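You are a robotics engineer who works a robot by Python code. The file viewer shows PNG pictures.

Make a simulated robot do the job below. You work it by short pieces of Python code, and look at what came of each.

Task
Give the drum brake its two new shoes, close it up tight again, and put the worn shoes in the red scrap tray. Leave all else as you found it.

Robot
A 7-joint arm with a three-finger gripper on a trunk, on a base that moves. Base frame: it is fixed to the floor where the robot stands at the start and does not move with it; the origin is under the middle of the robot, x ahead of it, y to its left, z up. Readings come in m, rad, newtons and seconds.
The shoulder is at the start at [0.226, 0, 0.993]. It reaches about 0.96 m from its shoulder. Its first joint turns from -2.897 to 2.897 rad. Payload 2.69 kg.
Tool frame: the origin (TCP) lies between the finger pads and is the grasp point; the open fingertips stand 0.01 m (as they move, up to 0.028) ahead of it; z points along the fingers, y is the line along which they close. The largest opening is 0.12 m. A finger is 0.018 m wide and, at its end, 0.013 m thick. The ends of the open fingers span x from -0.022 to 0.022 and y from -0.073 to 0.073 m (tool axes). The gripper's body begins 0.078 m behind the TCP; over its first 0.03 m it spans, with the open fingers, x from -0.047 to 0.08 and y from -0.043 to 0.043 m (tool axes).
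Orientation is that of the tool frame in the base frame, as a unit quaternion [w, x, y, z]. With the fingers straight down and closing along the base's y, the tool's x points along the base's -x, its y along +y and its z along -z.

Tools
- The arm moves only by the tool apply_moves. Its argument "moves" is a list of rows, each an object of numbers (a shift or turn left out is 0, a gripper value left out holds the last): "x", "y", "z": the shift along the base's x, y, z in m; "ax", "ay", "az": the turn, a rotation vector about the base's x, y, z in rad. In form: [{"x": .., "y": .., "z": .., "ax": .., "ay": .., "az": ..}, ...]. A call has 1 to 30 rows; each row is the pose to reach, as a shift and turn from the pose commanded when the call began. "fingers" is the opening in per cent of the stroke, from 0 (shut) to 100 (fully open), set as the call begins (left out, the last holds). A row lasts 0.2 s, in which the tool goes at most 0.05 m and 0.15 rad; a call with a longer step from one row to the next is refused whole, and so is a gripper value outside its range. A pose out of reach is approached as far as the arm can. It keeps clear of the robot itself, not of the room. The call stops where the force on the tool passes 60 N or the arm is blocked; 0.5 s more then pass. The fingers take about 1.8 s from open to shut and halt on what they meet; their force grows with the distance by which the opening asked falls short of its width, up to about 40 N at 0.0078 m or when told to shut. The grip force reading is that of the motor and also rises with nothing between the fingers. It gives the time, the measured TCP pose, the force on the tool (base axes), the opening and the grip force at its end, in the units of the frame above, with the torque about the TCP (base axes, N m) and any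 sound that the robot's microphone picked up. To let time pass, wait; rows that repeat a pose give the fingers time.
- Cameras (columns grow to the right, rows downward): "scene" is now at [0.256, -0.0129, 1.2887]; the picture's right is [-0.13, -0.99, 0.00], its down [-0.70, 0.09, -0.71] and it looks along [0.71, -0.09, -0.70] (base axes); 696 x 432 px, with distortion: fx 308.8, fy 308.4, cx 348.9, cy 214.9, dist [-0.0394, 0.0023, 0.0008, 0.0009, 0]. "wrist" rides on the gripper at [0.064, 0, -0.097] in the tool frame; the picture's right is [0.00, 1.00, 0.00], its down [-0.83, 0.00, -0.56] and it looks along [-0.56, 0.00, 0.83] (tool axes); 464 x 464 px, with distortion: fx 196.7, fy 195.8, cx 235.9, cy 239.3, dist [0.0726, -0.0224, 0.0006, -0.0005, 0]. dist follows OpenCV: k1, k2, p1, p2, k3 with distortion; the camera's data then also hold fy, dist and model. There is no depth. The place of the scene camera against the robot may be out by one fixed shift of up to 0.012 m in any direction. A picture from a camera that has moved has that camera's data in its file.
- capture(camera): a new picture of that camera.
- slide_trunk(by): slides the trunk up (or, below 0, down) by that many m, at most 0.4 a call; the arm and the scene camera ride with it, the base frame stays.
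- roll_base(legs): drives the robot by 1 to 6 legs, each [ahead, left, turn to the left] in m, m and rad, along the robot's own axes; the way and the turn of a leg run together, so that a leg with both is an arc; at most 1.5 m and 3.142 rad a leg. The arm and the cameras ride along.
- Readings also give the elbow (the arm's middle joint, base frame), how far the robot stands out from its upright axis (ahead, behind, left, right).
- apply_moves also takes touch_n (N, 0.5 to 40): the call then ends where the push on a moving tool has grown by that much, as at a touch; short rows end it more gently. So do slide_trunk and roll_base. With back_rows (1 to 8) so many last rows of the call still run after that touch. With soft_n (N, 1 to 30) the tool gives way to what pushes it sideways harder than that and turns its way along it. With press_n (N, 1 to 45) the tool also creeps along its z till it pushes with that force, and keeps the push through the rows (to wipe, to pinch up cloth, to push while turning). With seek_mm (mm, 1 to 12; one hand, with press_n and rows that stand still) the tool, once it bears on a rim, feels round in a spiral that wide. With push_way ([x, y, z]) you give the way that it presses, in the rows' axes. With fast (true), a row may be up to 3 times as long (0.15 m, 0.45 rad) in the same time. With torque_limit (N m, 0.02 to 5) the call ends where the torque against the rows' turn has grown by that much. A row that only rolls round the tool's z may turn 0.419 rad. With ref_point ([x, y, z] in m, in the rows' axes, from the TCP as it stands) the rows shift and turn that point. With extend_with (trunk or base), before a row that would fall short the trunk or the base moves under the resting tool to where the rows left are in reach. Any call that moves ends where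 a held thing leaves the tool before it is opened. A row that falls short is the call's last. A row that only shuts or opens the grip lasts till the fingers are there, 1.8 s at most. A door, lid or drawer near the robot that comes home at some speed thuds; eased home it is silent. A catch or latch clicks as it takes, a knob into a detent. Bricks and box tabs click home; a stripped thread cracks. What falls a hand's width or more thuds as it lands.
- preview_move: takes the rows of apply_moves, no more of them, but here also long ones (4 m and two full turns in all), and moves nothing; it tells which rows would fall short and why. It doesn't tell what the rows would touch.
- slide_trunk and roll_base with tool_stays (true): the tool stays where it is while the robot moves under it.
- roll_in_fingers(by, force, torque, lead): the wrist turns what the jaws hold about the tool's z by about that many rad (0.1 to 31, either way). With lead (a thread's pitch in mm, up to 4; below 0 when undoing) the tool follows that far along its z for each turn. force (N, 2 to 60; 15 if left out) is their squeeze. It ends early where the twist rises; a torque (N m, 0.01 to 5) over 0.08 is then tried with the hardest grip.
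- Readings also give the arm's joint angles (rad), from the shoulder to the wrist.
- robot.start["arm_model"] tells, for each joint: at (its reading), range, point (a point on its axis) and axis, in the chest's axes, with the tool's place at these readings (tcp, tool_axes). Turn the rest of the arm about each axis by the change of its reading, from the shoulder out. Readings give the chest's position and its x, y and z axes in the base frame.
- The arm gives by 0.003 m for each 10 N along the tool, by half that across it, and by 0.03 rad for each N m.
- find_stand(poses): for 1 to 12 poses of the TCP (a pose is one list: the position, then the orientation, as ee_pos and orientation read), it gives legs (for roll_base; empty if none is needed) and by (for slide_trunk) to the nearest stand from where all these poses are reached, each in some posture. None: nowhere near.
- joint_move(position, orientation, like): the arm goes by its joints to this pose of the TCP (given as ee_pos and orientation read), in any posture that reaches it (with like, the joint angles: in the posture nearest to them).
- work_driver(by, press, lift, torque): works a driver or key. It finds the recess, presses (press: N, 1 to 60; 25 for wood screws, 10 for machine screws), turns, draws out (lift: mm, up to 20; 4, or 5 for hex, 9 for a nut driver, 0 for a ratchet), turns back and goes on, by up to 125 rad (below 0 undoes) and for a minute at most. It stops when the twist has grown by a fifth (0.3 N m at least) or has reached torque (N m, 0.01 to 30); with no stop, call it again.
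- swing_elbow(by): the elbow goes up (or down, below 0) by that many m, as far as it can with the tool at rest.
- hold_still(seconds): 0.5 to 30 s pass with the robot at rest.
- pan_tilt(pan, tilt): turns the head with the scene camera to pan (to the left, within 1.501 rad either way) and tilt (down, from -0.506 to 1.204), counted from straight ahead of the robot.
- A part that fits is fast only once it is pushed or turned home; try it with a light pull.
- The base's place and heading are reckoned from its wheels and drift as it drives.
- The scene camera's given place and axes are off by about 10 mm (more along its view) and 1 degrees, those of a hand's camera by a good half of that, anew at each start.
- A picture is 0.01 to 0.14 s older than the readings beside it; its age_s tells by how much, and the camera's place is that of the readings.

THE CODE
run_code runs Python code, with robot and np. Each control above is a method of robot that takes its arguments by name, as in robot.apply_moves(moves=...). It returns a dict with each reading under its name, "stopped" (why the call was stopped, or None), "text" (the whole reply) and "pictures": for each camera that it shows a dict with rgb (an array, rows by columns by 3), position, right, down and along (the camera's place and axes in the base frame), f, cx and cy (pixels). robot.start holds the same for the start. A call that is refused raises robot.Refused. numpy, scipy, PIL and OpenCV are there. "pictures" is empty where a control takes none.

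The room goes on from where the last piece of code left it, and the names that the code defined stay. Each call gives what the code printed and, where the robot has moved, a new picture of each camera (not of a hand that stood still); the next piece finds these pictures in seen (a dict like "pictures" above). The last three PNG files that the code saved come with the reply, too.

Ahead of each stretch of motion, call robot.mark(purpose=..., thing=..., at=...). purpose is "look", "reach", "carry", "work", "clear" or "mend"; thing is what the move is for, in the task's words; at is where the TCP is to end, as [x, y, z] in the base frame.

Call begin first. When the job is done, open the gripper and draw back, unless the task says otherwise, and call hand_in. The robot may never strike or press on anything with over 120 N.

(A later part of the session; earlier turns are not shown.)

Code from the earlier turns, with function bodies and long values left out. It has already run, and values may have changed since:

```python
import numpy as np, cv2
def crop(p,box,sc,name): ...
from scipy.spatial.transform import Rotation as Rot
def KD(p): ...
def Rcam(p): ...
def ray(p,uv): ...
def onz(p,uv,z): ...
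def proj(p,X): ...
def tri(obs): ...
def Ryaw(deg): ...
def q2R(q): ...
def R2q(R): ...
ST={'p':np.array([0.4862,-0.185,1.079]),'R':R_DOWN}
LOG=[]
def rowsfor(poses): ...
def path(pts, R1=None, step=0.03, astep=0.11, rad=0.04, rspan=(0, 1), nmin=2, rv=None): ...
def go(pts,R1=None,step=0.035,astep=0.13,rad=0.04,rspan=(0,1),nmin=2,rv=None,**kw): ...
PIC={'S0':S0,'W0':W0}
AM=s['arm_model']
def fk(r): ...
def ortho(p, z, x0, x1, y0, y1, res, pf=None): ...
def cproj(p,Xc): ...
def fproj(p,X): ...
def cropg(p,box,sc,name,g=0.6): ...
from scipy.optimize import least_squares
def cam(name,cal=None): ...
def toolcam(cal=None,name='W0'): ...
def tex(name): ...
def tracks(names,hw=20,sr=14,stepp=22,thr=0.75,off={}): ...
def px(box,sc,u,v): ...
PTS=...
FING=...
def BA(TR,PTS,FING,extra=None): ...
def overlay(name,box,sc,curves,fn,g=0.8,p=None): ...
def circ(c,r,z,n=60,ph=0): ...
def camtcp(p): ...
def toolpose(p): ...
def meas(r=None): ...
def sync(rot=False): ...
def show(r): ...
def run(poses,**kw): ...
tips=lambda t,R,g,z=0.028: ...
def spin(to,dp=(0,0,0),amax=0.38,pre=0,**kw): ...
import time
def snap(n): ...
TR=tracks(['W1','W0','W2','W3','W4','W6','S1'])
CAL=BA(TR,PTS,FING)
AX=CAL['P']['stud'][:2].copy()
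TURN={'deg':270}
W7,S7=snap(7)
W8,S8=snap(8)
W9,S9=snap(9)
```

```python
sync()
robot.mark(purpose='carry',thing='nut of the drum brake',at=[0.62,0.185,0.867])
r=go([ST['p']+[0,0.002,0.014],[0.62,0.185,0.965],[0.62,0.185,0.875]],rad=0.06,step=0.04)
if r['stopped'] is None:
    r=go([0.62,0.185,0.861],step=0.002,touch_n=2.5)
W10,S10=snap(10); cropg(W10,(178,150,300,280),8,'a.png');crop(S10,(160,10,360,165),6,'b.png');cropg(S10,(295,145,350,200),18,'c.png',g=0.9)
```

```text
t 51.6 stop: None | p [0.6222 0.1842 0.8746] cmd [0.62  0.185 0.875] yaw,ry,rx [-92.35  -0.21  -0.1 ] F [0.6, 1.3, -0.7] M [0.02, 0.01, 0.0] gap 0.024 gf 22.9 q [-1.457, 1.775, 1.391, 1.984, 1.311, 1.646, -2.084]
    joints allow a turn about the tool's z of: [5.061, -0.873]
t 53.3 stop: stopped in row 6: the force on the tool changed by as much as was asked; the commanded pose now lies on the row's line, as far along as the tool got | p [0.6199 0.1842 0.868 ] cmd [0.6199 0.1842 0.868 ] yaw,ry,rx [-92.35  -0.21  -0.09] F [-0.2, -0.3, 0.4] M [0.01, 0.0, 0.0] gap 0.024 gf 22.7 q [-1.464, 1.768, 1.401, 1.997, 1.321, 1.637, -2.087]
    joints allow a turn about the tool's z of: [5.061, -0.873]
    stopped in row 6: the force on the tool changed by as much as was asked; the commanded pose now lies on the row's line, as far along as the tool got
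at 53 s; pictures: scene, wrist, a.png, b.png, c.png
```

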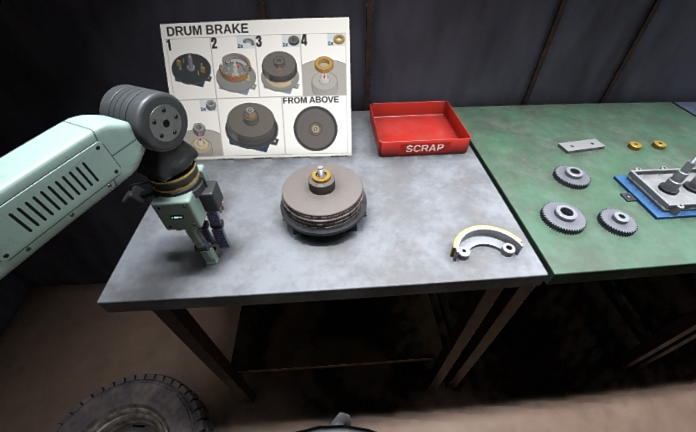

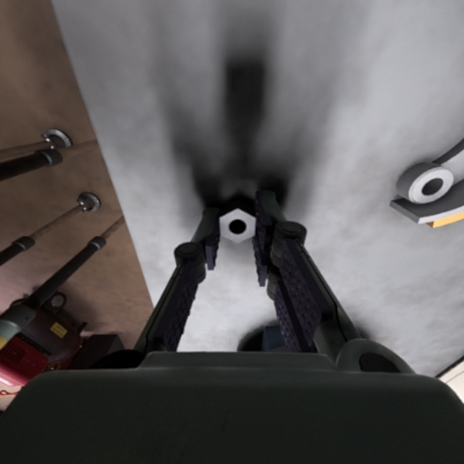

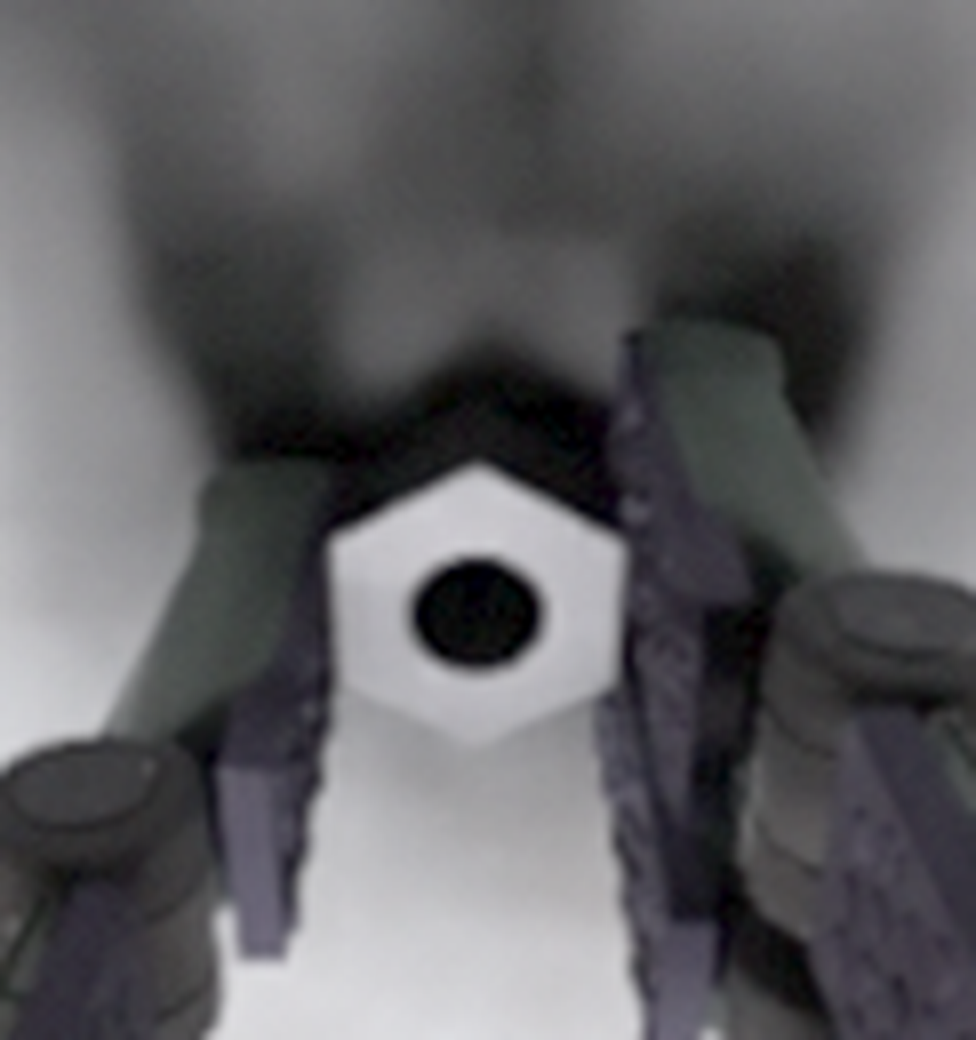

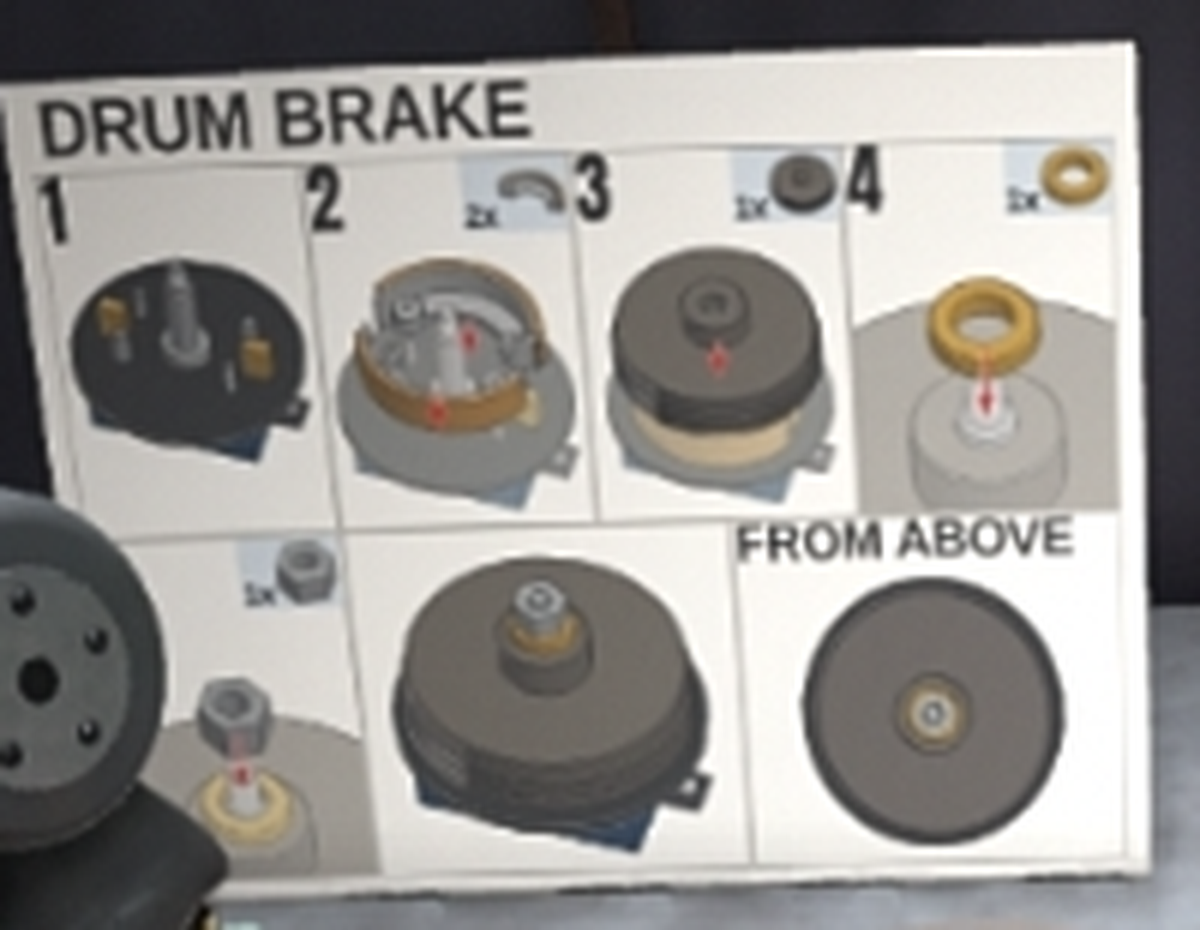

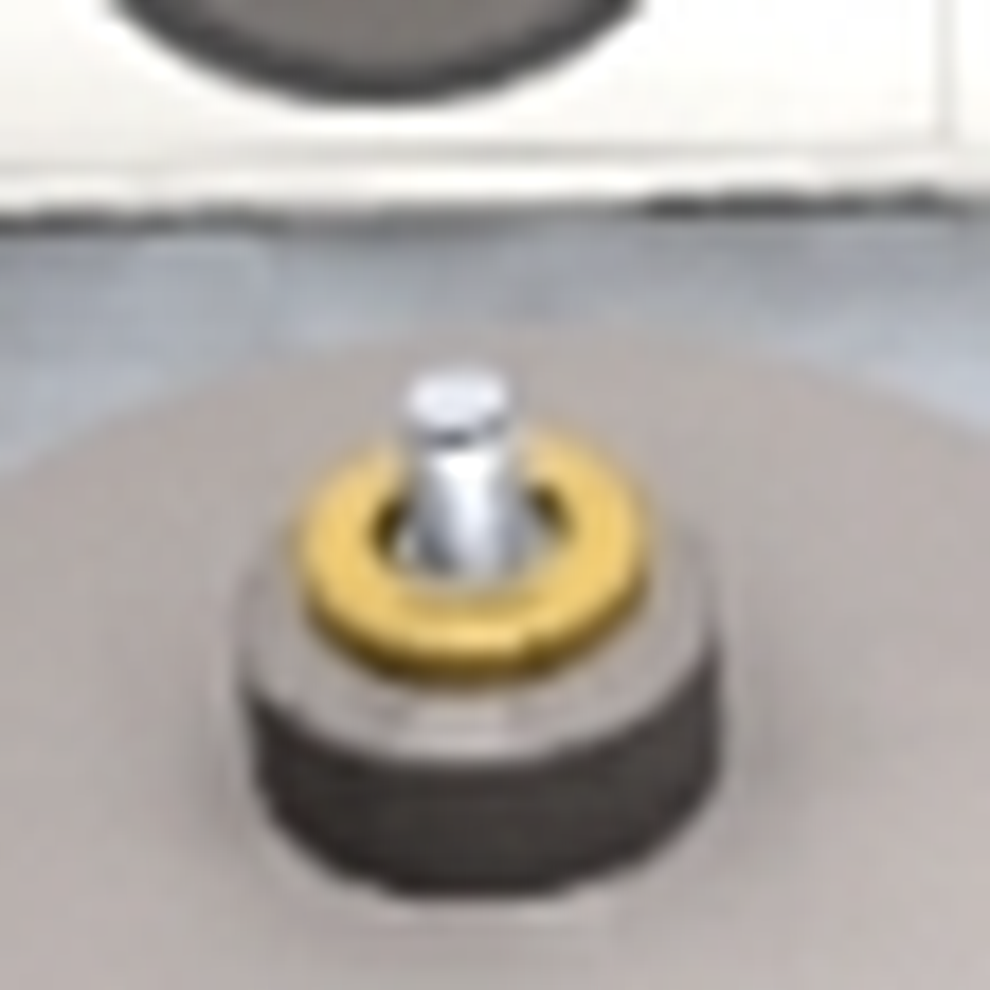

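```python
NUT=ST['p'].copy()
def fitcirc(obs,c=None,z0=0.93,r0=0.02,fixz=None):
    def f(x):
        cc=x[2:4] if c is None else c; z=x[0] if fixz is None else fixz
        return np.concatenate([[np.linalg.norm(onz(cam(n),uv,z)[:2]-cc)-x[1] for uv in L] for n,L in obs])*1000
    so=least_squares(f,[z0,r0,AX[0],AX[1]],x_scale=0.001); return so.x,np.sqrt(np.mean(so.fun**2))
b=(295,145);w=(178,150)
P=lambda box,sc,L:[px(box,sc,u,v) for u,v in L]
print('hub top',fitcirc([('S10',P(b,18,[(238,640),(265,700),(350,752),(470,768),(600,742),(690,690),(718,610)])),('W9',P(w,8,[(266,380),(280,450),(300,275),(390,200),(475,185),(570,205)])),('W4',P(w,8,[(480,243),(380,265),(290,340),(590,270)]))],AX))
print('hub base',fitcirc([('S10',P(b,18,[(255,780),(300,850),(400,892),(500,897),(620,865),(700,810),(722,750)])),('W9',P(w,8,[(480,140),(400,157),(335,205),(570,160),(630,205)])),('W4',P(w,8,[(480,185),(380,210),(300,280),(590,213),(660,280)]))],AX))
print('washer top',fitcirc([('S10',P(b,18,[(298,550),(325,610),(400,650),(480,657),(580,630),(640,570),(645,520),(600,452),(350,465)])),('W9',P(w,8,[(325,430),(345,345),(410,287),(480,275),(560,300),(610,360)])),('W4',P(w,8,[(480,340),(400,358),(330,415),(570,362)]))],AX))
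print('drum top',fitcirc([('W2',P((158,85),6,[(480,112),(50,500),(915,500),(480,980),(800,835),(150,810),(200,210),(760,210)])),('S1',P((275,150),11,[(490,722),(85,470),(958,430),(250,670),(750,660),(700,180),(300,205)]))],AX))
```

```text
hub top (array([ 0.9263,  0.0236,  0.694 , -0.015 ]), np.float64(0.8631420585516182))
hub base (array([ 0.909 ,  0.0232,  0.694 , -0.015 ]), np.float64(0.625822579554355))
washer top (array([ 0.9352,  0.0171,  0.694 , -0.015 ]), np.float64(1.0668213920841878))
drum top (array([ 0.9065,  0.0714,  0.694 , -0.015 ]), np.float64(0.8035819963591013))
at 53 s; pictures: none, as the robot has not moved
```

```python
def go(pts,R1=None,step=0.04,astep=0.14,rad=0.05,rspan=(0,1),nmin=2,rv=None,pre=0,post=0,**kw):
    if np.ndim(pts)==1: pts=[pts]
    ps=path(pts,R1,step,astep,rad,rspan,nmin,rv)
    return run([(ST['p'].copy(),ST['R'])]*pre+ps+[ps[-1]]*post,**kw)
def L3(p): return [round(float(v),4) for v in p]
RY=Ryaw(267.5)
robot.mark(purpose='clear',thing='nut of the drum brake',at=L3(ST['p']))
r=run([(ST['p'].copy(),ST['R'])],fingers=39)
robot.mark(purpose='reach',thing='washer of the drum brake',at=L3([AX[0],AX[1],0.9565]))
r=go([[0.62,0.185,0.975],[AX[0],AX[1],1.02],[AX[0],AX[1],0.975]],RY,rad=0.06)
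W11,S11=snap(11)
overlay('W11',(178,150,300,280),8,[circ(AX,0.017,0.9345),circ(AX,0.0235,0.927),circ(AX,0.005,0.951)],'a.png',g=0.6)
```

```text
t 54.1 stop: None | p [0.6199 0.1842 0.868 ] cmd [0.6199 0.1842 0.868 ] yaw,ry,rx [-92.35  -0.21  -0.09] F [-0.3, 1.1, -0.8] M [-0.01, 0.03, 0.01] gap 0.0465 gf 0.1 q [-1.464, 1.768, 1.401, 1.997, 1.321, 1.637, -2.087]
    mean force: [0.44, -0.15, 0.2]
    joints allow a turn about the tool's z of: [5.061, -0.873]
t 56.7 stop: None | p [ 0.6935 -0.0153  0.9766] cmd [ 0.694 -0.015  0.975] yaw,ry,rx [-92.38   0.19  -0.02] F [0.5, -0.5, -0.6] M [0.03, 0.0, -0.01] gap 0.0465 gf 0.1 q [-0.925, 1.963, 1.321, 1.742, 1.133, 1.733, -2.433]
    joints allow a turn about the tool's z of: [5.411, -0.524]
at 57 s; pictures: scene, wrist, a.png
```

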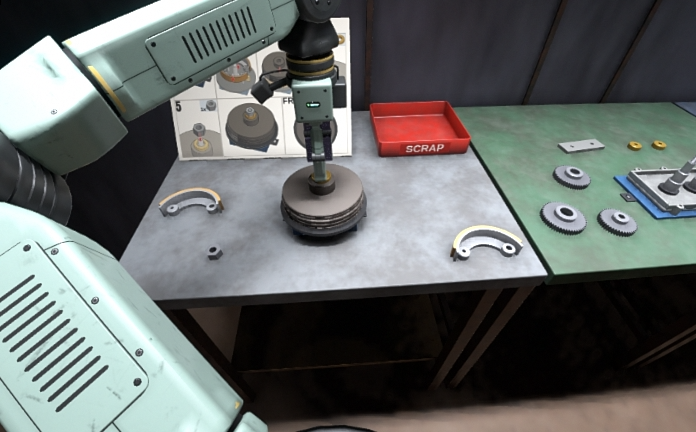

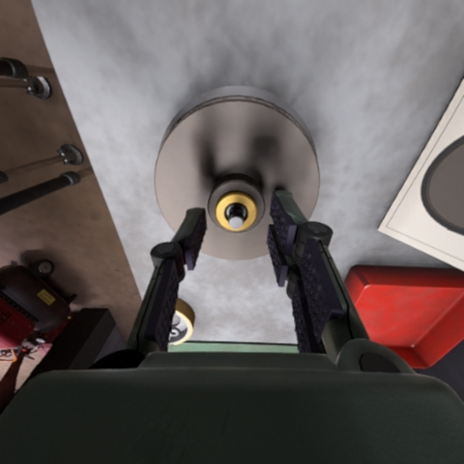

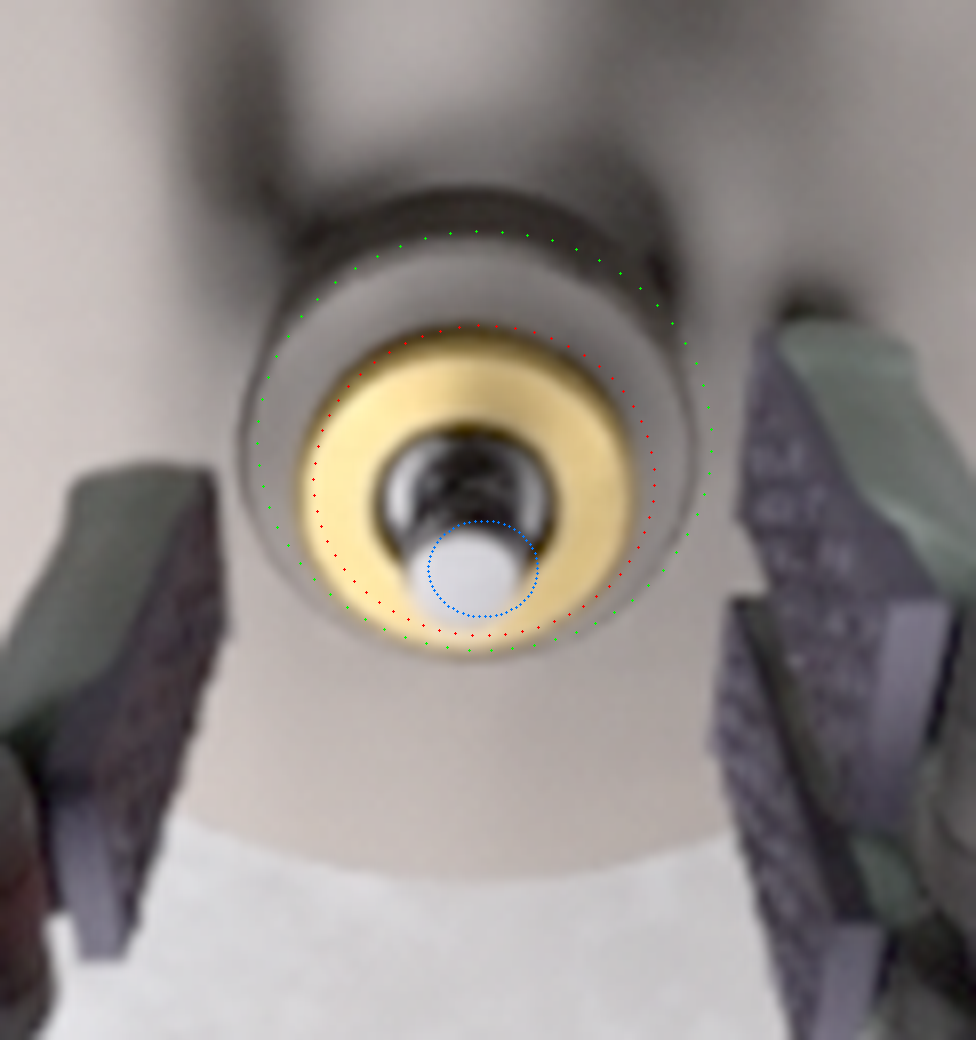

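```python
def rel(name,uv,z):
    c=cam(name); return onz(c,uv,z)-c['tool'][0]
d=rel('W11',px(w,8,465,576),0.9514); print(d,cam('W11')['tool'][0],camtcp(W11))
tgt=np.r_[ST['p'][:2]+d[:2],0.956]
r=go(tgt,step=0.006,touch_n=3)
W12,S12=snap(12)
overlay('W12',(178,150,300,280),8,[circ(AX,0.017,0.9345),circ(AX,0.0235,0.927),circ(AX,0.005,0.951)],'a.png',g=0.6);cropg(S12,(295,145,350,200),18,'c.png',g=0.7)
```

```text
[-0.0013 -0.0003 -0.0249] [ 0.6936 -0.0151  0.9763] [ 0.6944 -0.014   0.9751]
t 58.4 stop: stopped in row 4: the force on the tool changed by as much as was asked; the commanded pose now lies on the row's line, as far along as the tool got | p [ 0.692  -0.0152  0.9587] cmd [ 0.692  -0.0152  0.9587] yaw,ry,rx [-92.51   0.15  -0.06] F [0.6, 0.5, 0.1] M [0.01, -0.01, -0.03] gap 0.0466 gf 0.2 q [-0.935, 1.944, 1.342, 1.777, 1.152, 1.703, -2.442]
    joints allow a turn about the tool's z of: [5.411, -0.524]
    stopped in row 4: the force on the tool changed by as much as was asked; the commanded pose now lies on the row's line, as far along as the tool got
at 58 s; pictures: scene, wrist, a.png, c.png
```

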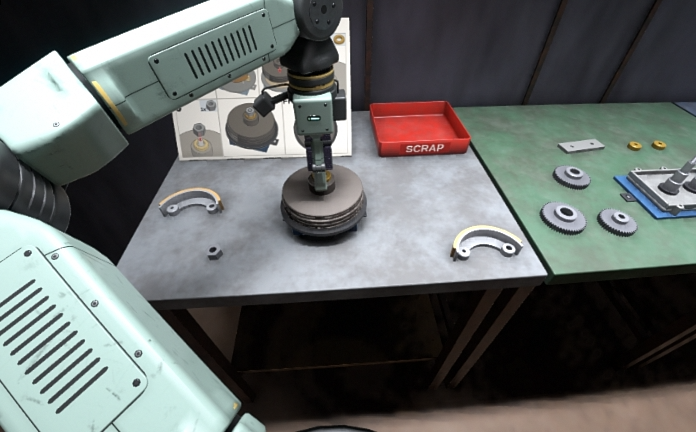

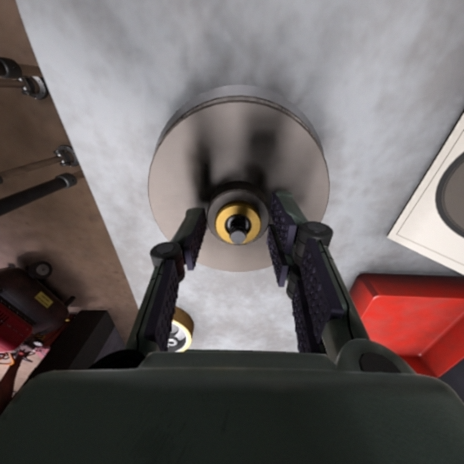

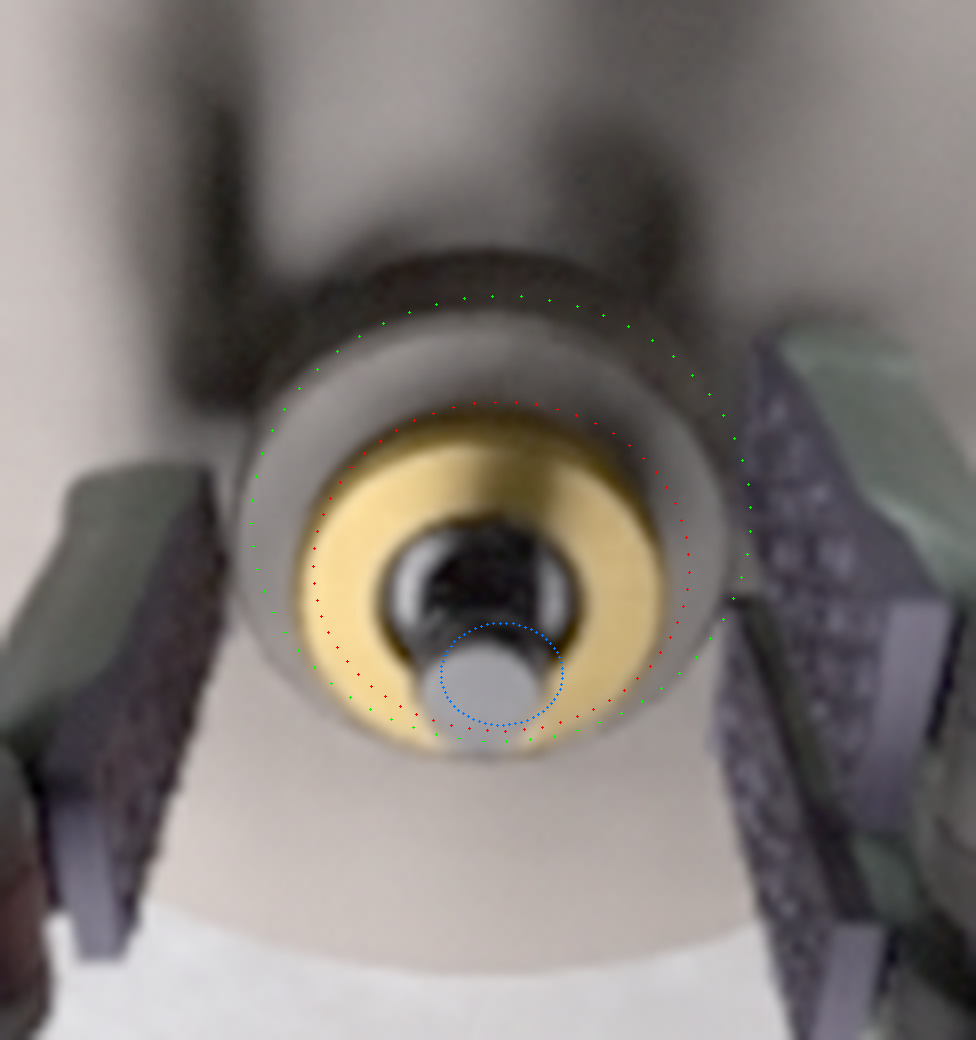

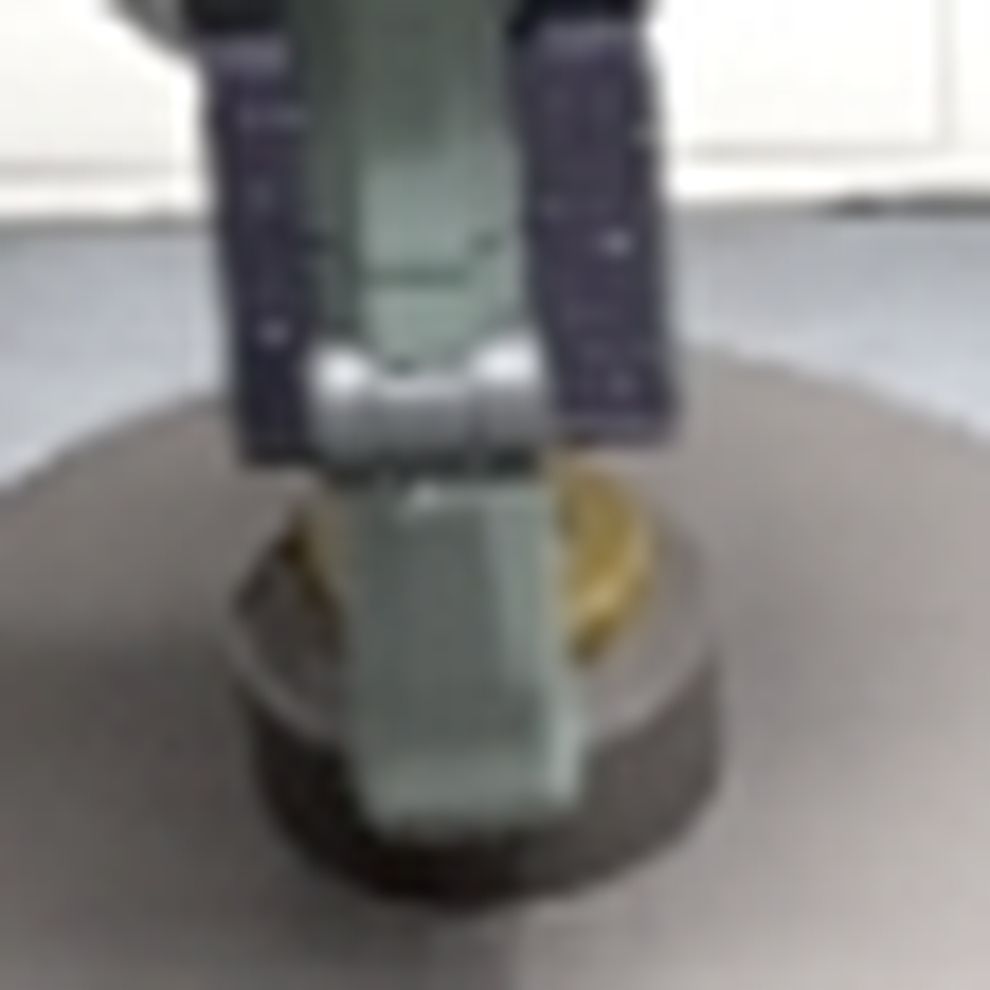

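```python
d=rel('W12',px(w,8,480,691),0.9525); print(d, LOG[-1]['robot x, y, heading'],LOG[-1]['chest position'])
robot.mark(purpose='reach',thing='washer of the drum brake',at=L3(ST['p']+[0,0,0.0007]))
r=run([(ST['p']+[0,0,0.0007],RY)]*2,fingers=23)
W13,S13=snap(13)
cropg(W13,(178,150,300,280),8,'a.png')
```

```text
[ 0.0002 -0.0006 -0.006 ] [0.0007, -0.0007, 0.003] [0.1247, -0.0004, 0.9939]
t 58.9 stop: None | p [ 0.6941 -0.0151  0.9604] cmd [ 0.692  -0.0152  0.9594] yaw,ry,rx [-92.53   0.08  -0.07] F [-1.5, 0.6, 2.9] M [0.0, -0.01, 0.04] gap 0.033 gf 12.6 q [-0.932, 1.946, 1.342, 1.772, 1.152, 1.705, -2.44]
    joints allow a turn about the tool's z of: [5.411, -0.524]
at 59 s; pictures: scene, wrist, a.png
```

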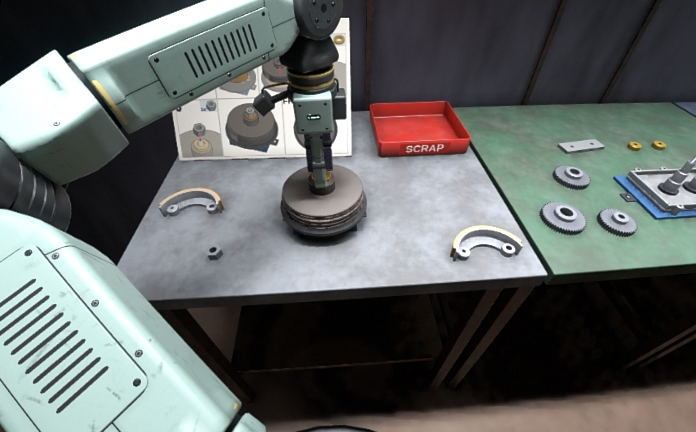

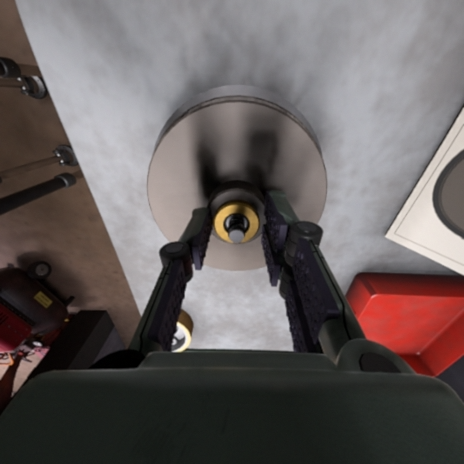

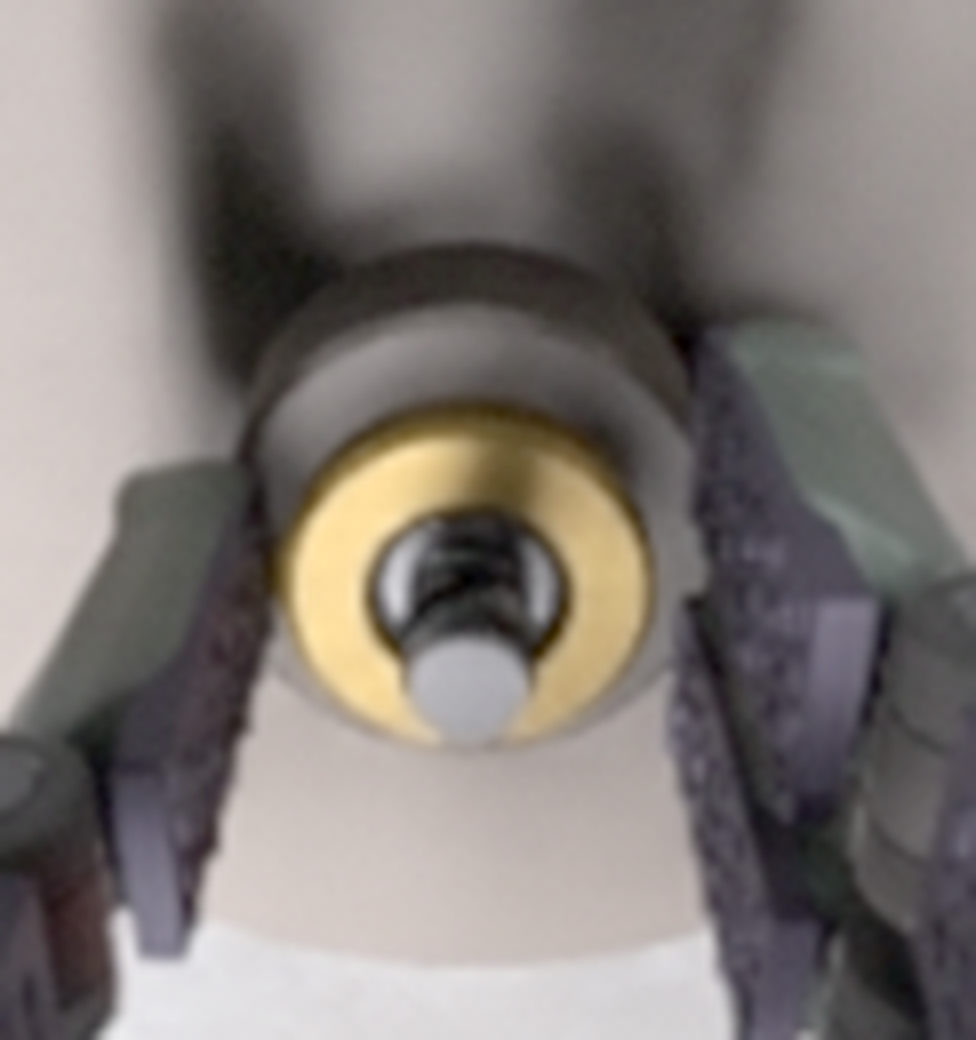

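```python
for x in LOG: print(x['time'],x['chest position'],x['chest axes'][2],x['robot x, y, heading'],x['trunk travel left (down, up)'])
print([ (n,PIC[n]['position']) for n in PIC if n[0]=='S'])
time.sleep(0.3)
W13,S13=snap(13)
cropg(W13,(178,150,300,280),8,'a.png')
```

```text
2.2 [0.1264, 0.0012, 0.9929] [-0.0001, -0.0001, 1.0] [0.0007, -0.0007, 0.003] [-0.57, 0.043]
4.1 [0.1264, 0.0012, 0.9929] [-0.0001, 0.0, 1.0] [0.0007, -0.0007, 0.003] [-0.57, 0.043]
5.8 [0.1265, 0.0012, 0.9929] [0.0, 0.0, 1.0] [0.0007, -0.0007, 0.003] [-0.57, 0.043]
6.8 [0.1262, 0.0014, 0.993] [-0.0005, 0.0002, 1.0] [0.0007, -0.0007, 0.003] [-0.57, 0.043]
7.7 [0.1263, 0.0014, 0.9928] [-0.0002, 0.0002, 1.0] [0.0006, -0.0007, 0.003] [-0.57, 0.043]
11.2 [0.1262, 0.001, 0.9923] [-0.0004, -0.0004, 1.0] [0.0007, -0.0007, 0.003] [-0.57, 0.043]
15.8 [0.1251, 0.0005, 0.9932] [0.0001, 0.0, 1.0] [0.0007, -0.0007, 0.003] [-0.57, 0.043]
20.3 [0.1252, 0.0004, 0.9936] [0.0001, -0.0001, 1.0] [0.0007, -0.0007, 0.003] [-0.57, 0.043]
25.0 [0.1262, 0.0006, 0.9935] [-0.0001, 0.0, 1.0] [0.0007, -0.0007, 0.003] [-0.57, 0.043]
29.4 [0.1258, -0.0005, 0.9917] [0.0, -0.0001, 1.0] [0.0008, -0.0007, 0.003] [-0.57, 0.043]
34.4 [0.1257, -0.0004, 0.9915] [0.0, 0.0, 1.0] [0.0007, -0.0007, 0.003] [-0.57, 0.043]
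38.8 [0.1259, -0.0005, 0.9922] [0.0003, -0.0001, 1.0] [0.0007, -0.0007, 0.003] [-0.57, 0.043]
43.5 [0.1257, -0.0004, 0.9921] [-0.0001, -0.0001, 1.0] [0.0007, -0.0007, 0.003] [-0.57, 0.043]
48.0 [0.1245, -0.0004, 0.9935] [-0.0003, 0.0, 1.0] [0.0007, -0.0007, 0.003] [-0.57, 0.043]
49.2 [0.1247, -0.0004, 0.9934] [0.0, 0.0, 1.0] [0.0007, -0.0007, 0.003] [-0.57, 0.043]
51.6 [0.1247, -0.0004, 0.9934] [-0.0001, -0.0001, 1.0] [0.0007, -0.0007, 0.003] [-0.57, 0.043]
53.3 [0.1247, -0.0004, 0.9933] [0.0, 0.0, 1.0] [0.0007, -0.0007, 0.003] [-0.57, 0.043]
54.1 [0.1247, -0.0004, 0.9933] [0.0, 0.0, 1.0] [0.0007, -0.0007, 0.003] [-0.57, 0.043]
56.7 [0.1248, -0.0003, 0.994] [0.0001, 0.0001, 1.0] [0.0007, -0.0007, 0.003] [-0.57, 0.043]
58.4 [0.1247, -0.0004, 0.9939] [0.0, 0.0, 1.0] [0.0007, -0.0007, 0.003] [-0.571, 0.042]
58.9 [0.1261, -0.0001, 0.994] [-0.0004, 0.0001, 1.0] [0.0007, -0.0007, 0.003] [-0.571, 0.042]
[('S0', array([ 0.256 , -0.0129,  1.2887])), ('S1', array([ 0.2559, -0.0129,  1.2891])), ('S2', array([ 0.2559, -0.0129,  1.2891])), ('S3', array([ 0.256 , -0.0128,  1.2891])), ('S4', array([ 0.2556, -0.0126,  1.2892])), ('S5', array([ 0.2557, -0.0126,  1.289 ])), ('S6', array([ 0.2556, -0.0132,  1.2886])), ('S7', array([ 0.2562, -0.0131,  1.2882])), ('S8', array([ 0.2558, -0.0129,  1.2891])), ('S9', array([ 0.256 , -0.0129,  1.289 ])), ('S10', array([ 0.256 , -0.0129,  1.2889])), ('S11', array([ 0.2562, -0.0128,  1.2895])), ('S12', array([ 0.256 , -0.0129,  1.2895])), ('S13', array([ 0.2556, -0.0128,  1.2897]))]
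at 59 s; pictures: a.png
```

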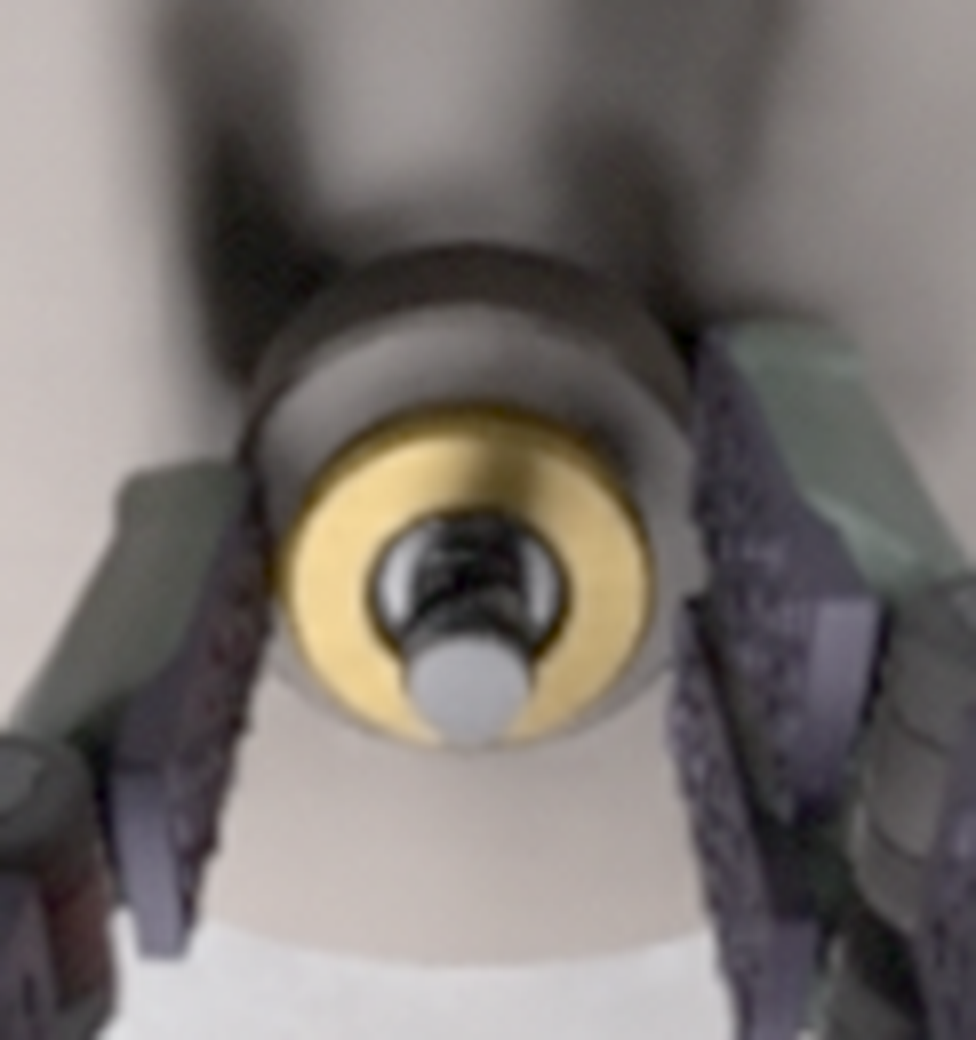

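```python
def fk(r):
    q=r['joint angles']; p=np.array(AM['tcp'],float); R=np.array(AM['tool_axes']).T
    for i in range(6,-1,-1):
        a=np.array(AM['axis'][i]);a/=np.linalg.norm(a); M=Rot.from_rotvec(a*(q[i]-AM['at'][i])).as_matrix(); c=np.array(AM['point'][i])
        p=c+M@(p-c); R=M@R
    C=np.array(r['chest axes']).T
    ch=np.array([0.1265+0.7*C[0,2],0.0012+0.7*C[1,2],r.get('cz',0.9929)])
    return ch+C@p, Rot.from_matrix(C@R)
for n in PIC:
    if n[0]=='S': PIC[n]['read']['cz']=PIC[n]['position'][2]-0.2962
    PIC[n].pop('tp',None)
def meas(r=None):
    r=r or LOG[-1]
    if 'cz' not in r: r['cz']=robot.capture(camera='scene')['pictures']['scene']['position'][2]-0.2962
    p1,R1=fk(r); return 0.82*p1+0.18*np.array(r['ee_pos']),Rot.concatenate([R1,q2R(r['orientation'])]).mean()
def still(sec=0.5):
    r=robot.hold_still(seconds=sec); show(r); return r
r=still()
W13,S13=snap(13)
overlay('W13',(178,150,300,280),8,[circ(AX,0.017,0.9345),circ(AX,0.0235,0.927),circ(AX,0.005,0.951)],'a.png',g=0.6)
```

```text
t 59.4 stop: None | p [ 0.6941 -0.014   0.9601] cmd [ 0.692  -0.0152  0.9594] yaw,ry,rx [-92.45   0.07  -0.07] F [-2.5, -0.4, 4.9] M [0.02, -0.02, -0.05] gap 0.033 gf 23.8 q [-0.932, 1.946, 1.342, 1.772, 1.152, 1.705, -2.44]
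    mean force: [-2.08, 0.43, 4.17]
at 59 s; pictures: scene, wrist, a.png
```

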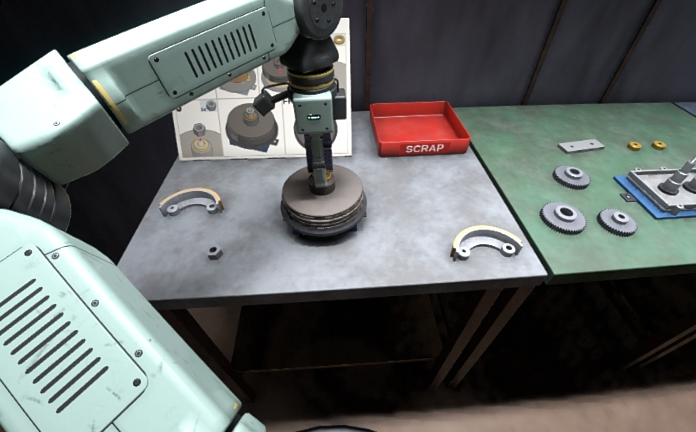

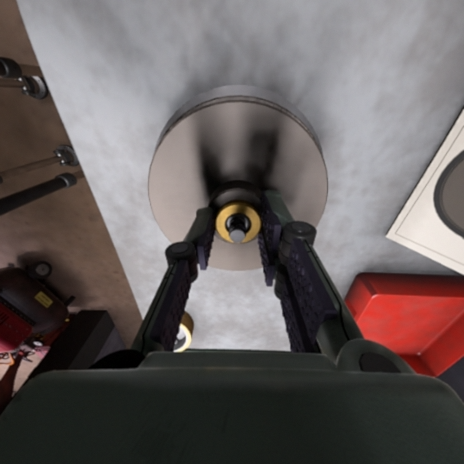

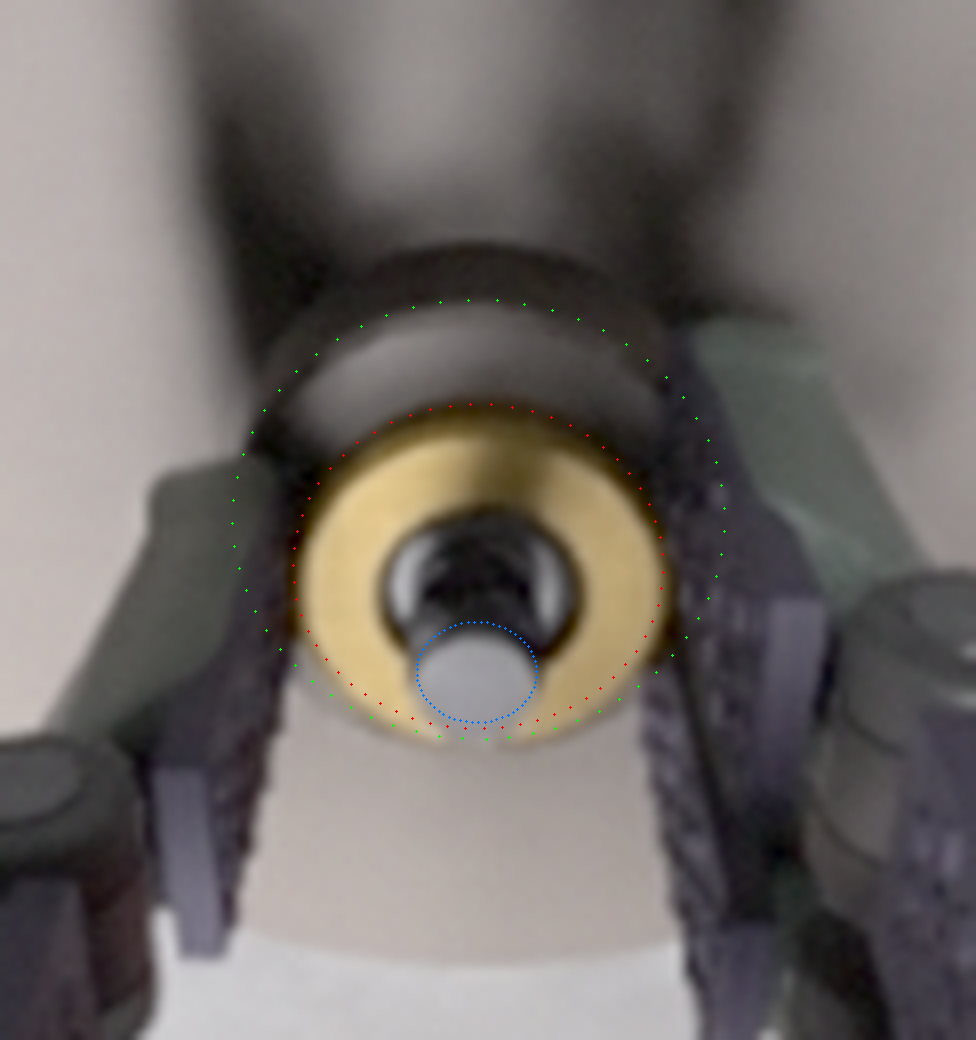

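```python
ST['p'][:2]=[0.6942,-0.0145]
WASH_SEAT=meas()[0]
robot.mark(purpose='carry',thing='washer of the drum brake',at=[0.62,0.12,0.869])
r=go([ST['p']+[0,0,0.055],[0.62,0.12,0.985],[0.62,0.12,0.877]],rad=0.03,step=0.032)
if r['stopped'] is None:
    r=go([0.62,0.12,0.862],step=0.002,touch_n=2.5)
W14,S14=snap(14); cropg(W14,(178,150,300,280),8,'a.png');cropg(S14,(295,145,350,200),18,'c.png',g=0.9)
```

```text
t 62.4 stop: None | p [0.6198 0.1228 0.8758] cmd [0.62  0.12  0.877] yaw,ry,rx [-92.42   0.12  -0.01] F [0.2, -0.8, -0.7] M [0.04, 0.01, -0.02] gap 0.033 gf 23.3 q [-1.361, 1.758, 1.356, 2.068, 1.302, 1.669, -2.269]
    joints allow a turn about the tool's z of: [5.236, -0.698]
t 64.4 stop: stopped in row 7: the force on the tool changed by as much as was asked; the commanded pose now lies on the row's line, as far along as the tool got | p [0.6198 0.1214 0.8682] cmd [0.6198 0.1214 0.8682] yaw,ry,rx [-92.48   0.08  -0.06] F [-0.1, 0.0, 0.9] M [0.03, -0.04, -0.03] gap 0.033 gf 22.9 q [-1.361, 1.751, 1.37, 2.077, 1.314, 1.656, -2.272]
    joints allow a turn about the tool's z of: [5.236, -0.698]
    stopped in row 7: the force on the tool changed by as much as was asked; the commanded pose now lies on the row's line, as far along as the tool got
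at 64 s; pictures: scene, wrist, a.png, c.png
```

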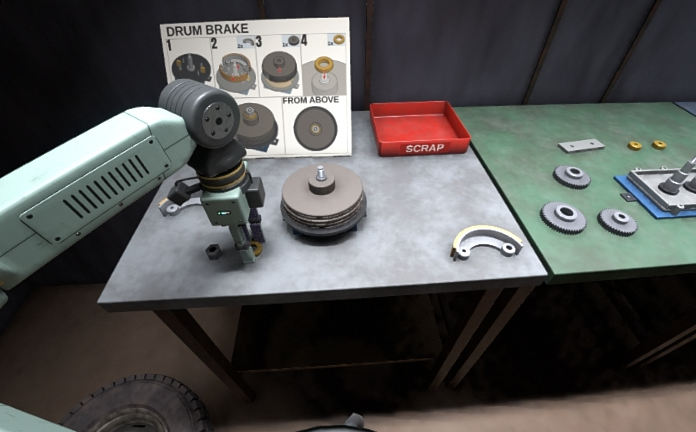

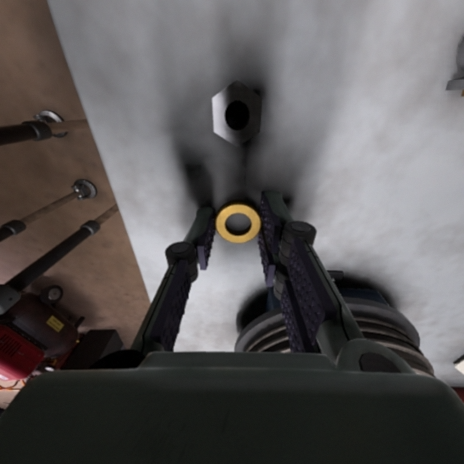

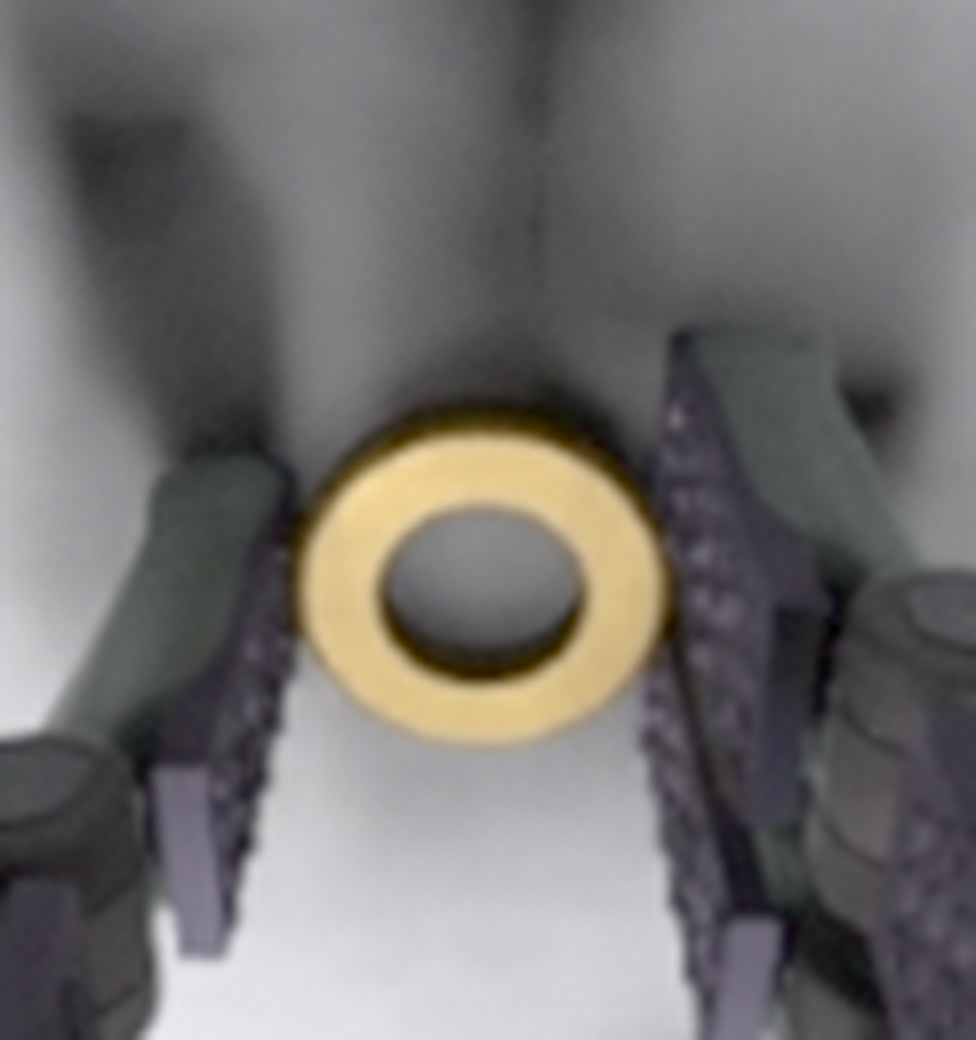

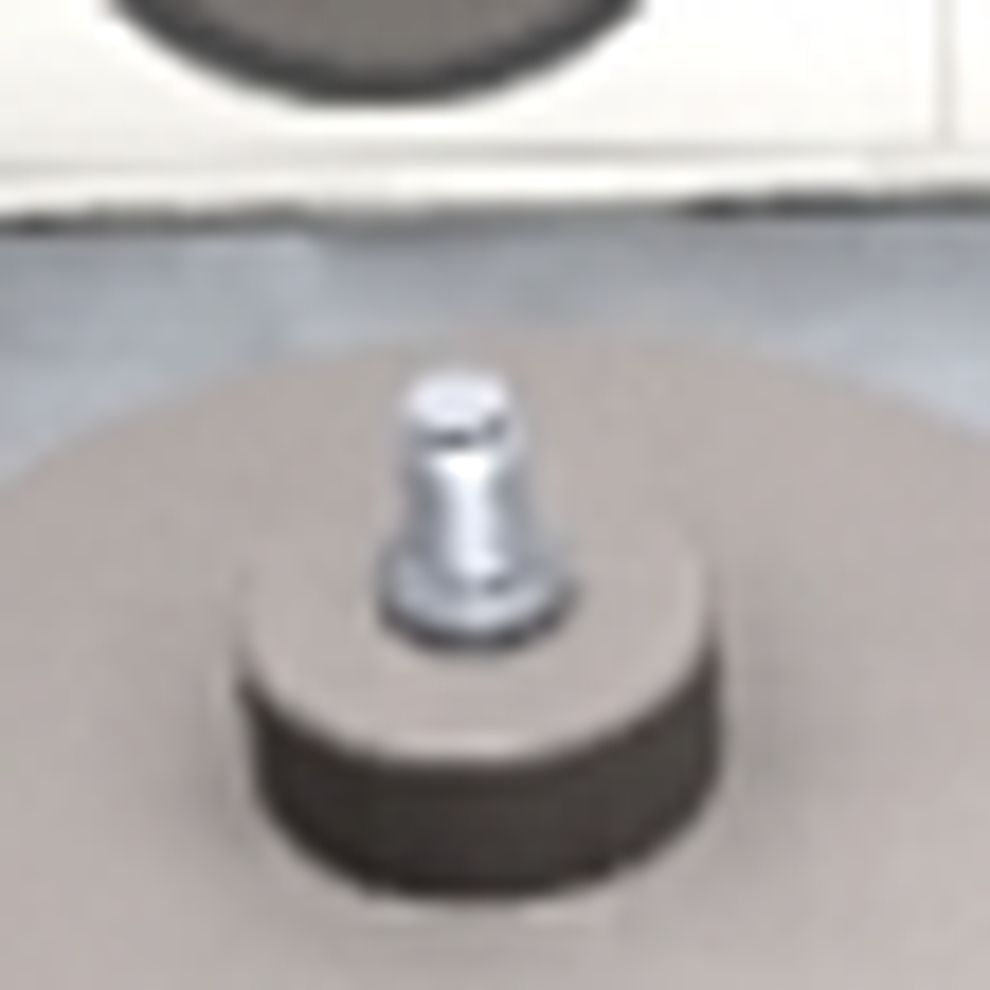

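```python
WASH=ST['p'].copy()
robot.mark(purpose='clear',thing='washer of the drum brake',at=L3(ST['p']))
r=run([(ST['p'].copy(),ST['R'])],fingers=52)
robot.mark(purpose='reach',thing='drum of the drum brake',at=L3([AX[0],AX[1],0.9415]))
r=go([[WASH[0],WASH[1],0.985],[AX[0],AX[1],1.015],[AX[0],AX[1],0.962]],RY,rad=0.05,post=1)
W15,S15=snap(15)
overlay('W15',(178,150,300,280),8,[circ(AX,0.0235,0.928),circ(AX,0.005,0.9514)],'a.png',g=0.6)
```

```text
t 65.1 stop: None | p [0.6198 0.1214 0.8682] cmd [0.6198 0.1214 0.8682] yaw,ry,rx [-92.48   0.08  -0.06] F [0.7, -0.1, 0.8] M [0.01, 0.01, 0.02] gap 0.0621 gf 0.0 q [-1.361, 1.751, 1.37, 2.077, 1.314, 1.656, -2.272]
    mean force: [-0.08, -0.08, 0.05]
    joints allow a turn about the tool's z of: [5.236, -0.698]
t 67.5 stop: None | p [ 0.6945 -0.016   0.9604] cmd [ 0.694 -0.015  0.962] yaw,ry,rx [-92.86  -0.04   0.3 ] F [0.1, -0.5, -1.3] M [0.02, -0.04, -0.03] gap 0.0621 gf 0.1 q [-0.929, 1.958, 1.349, 1.773, 1.148, 1.698, -2.436]
    joints allow a turn about the tool's z of: [5.411, -0.524]
at 68 s; pictures: scene, wrist, a.png
```

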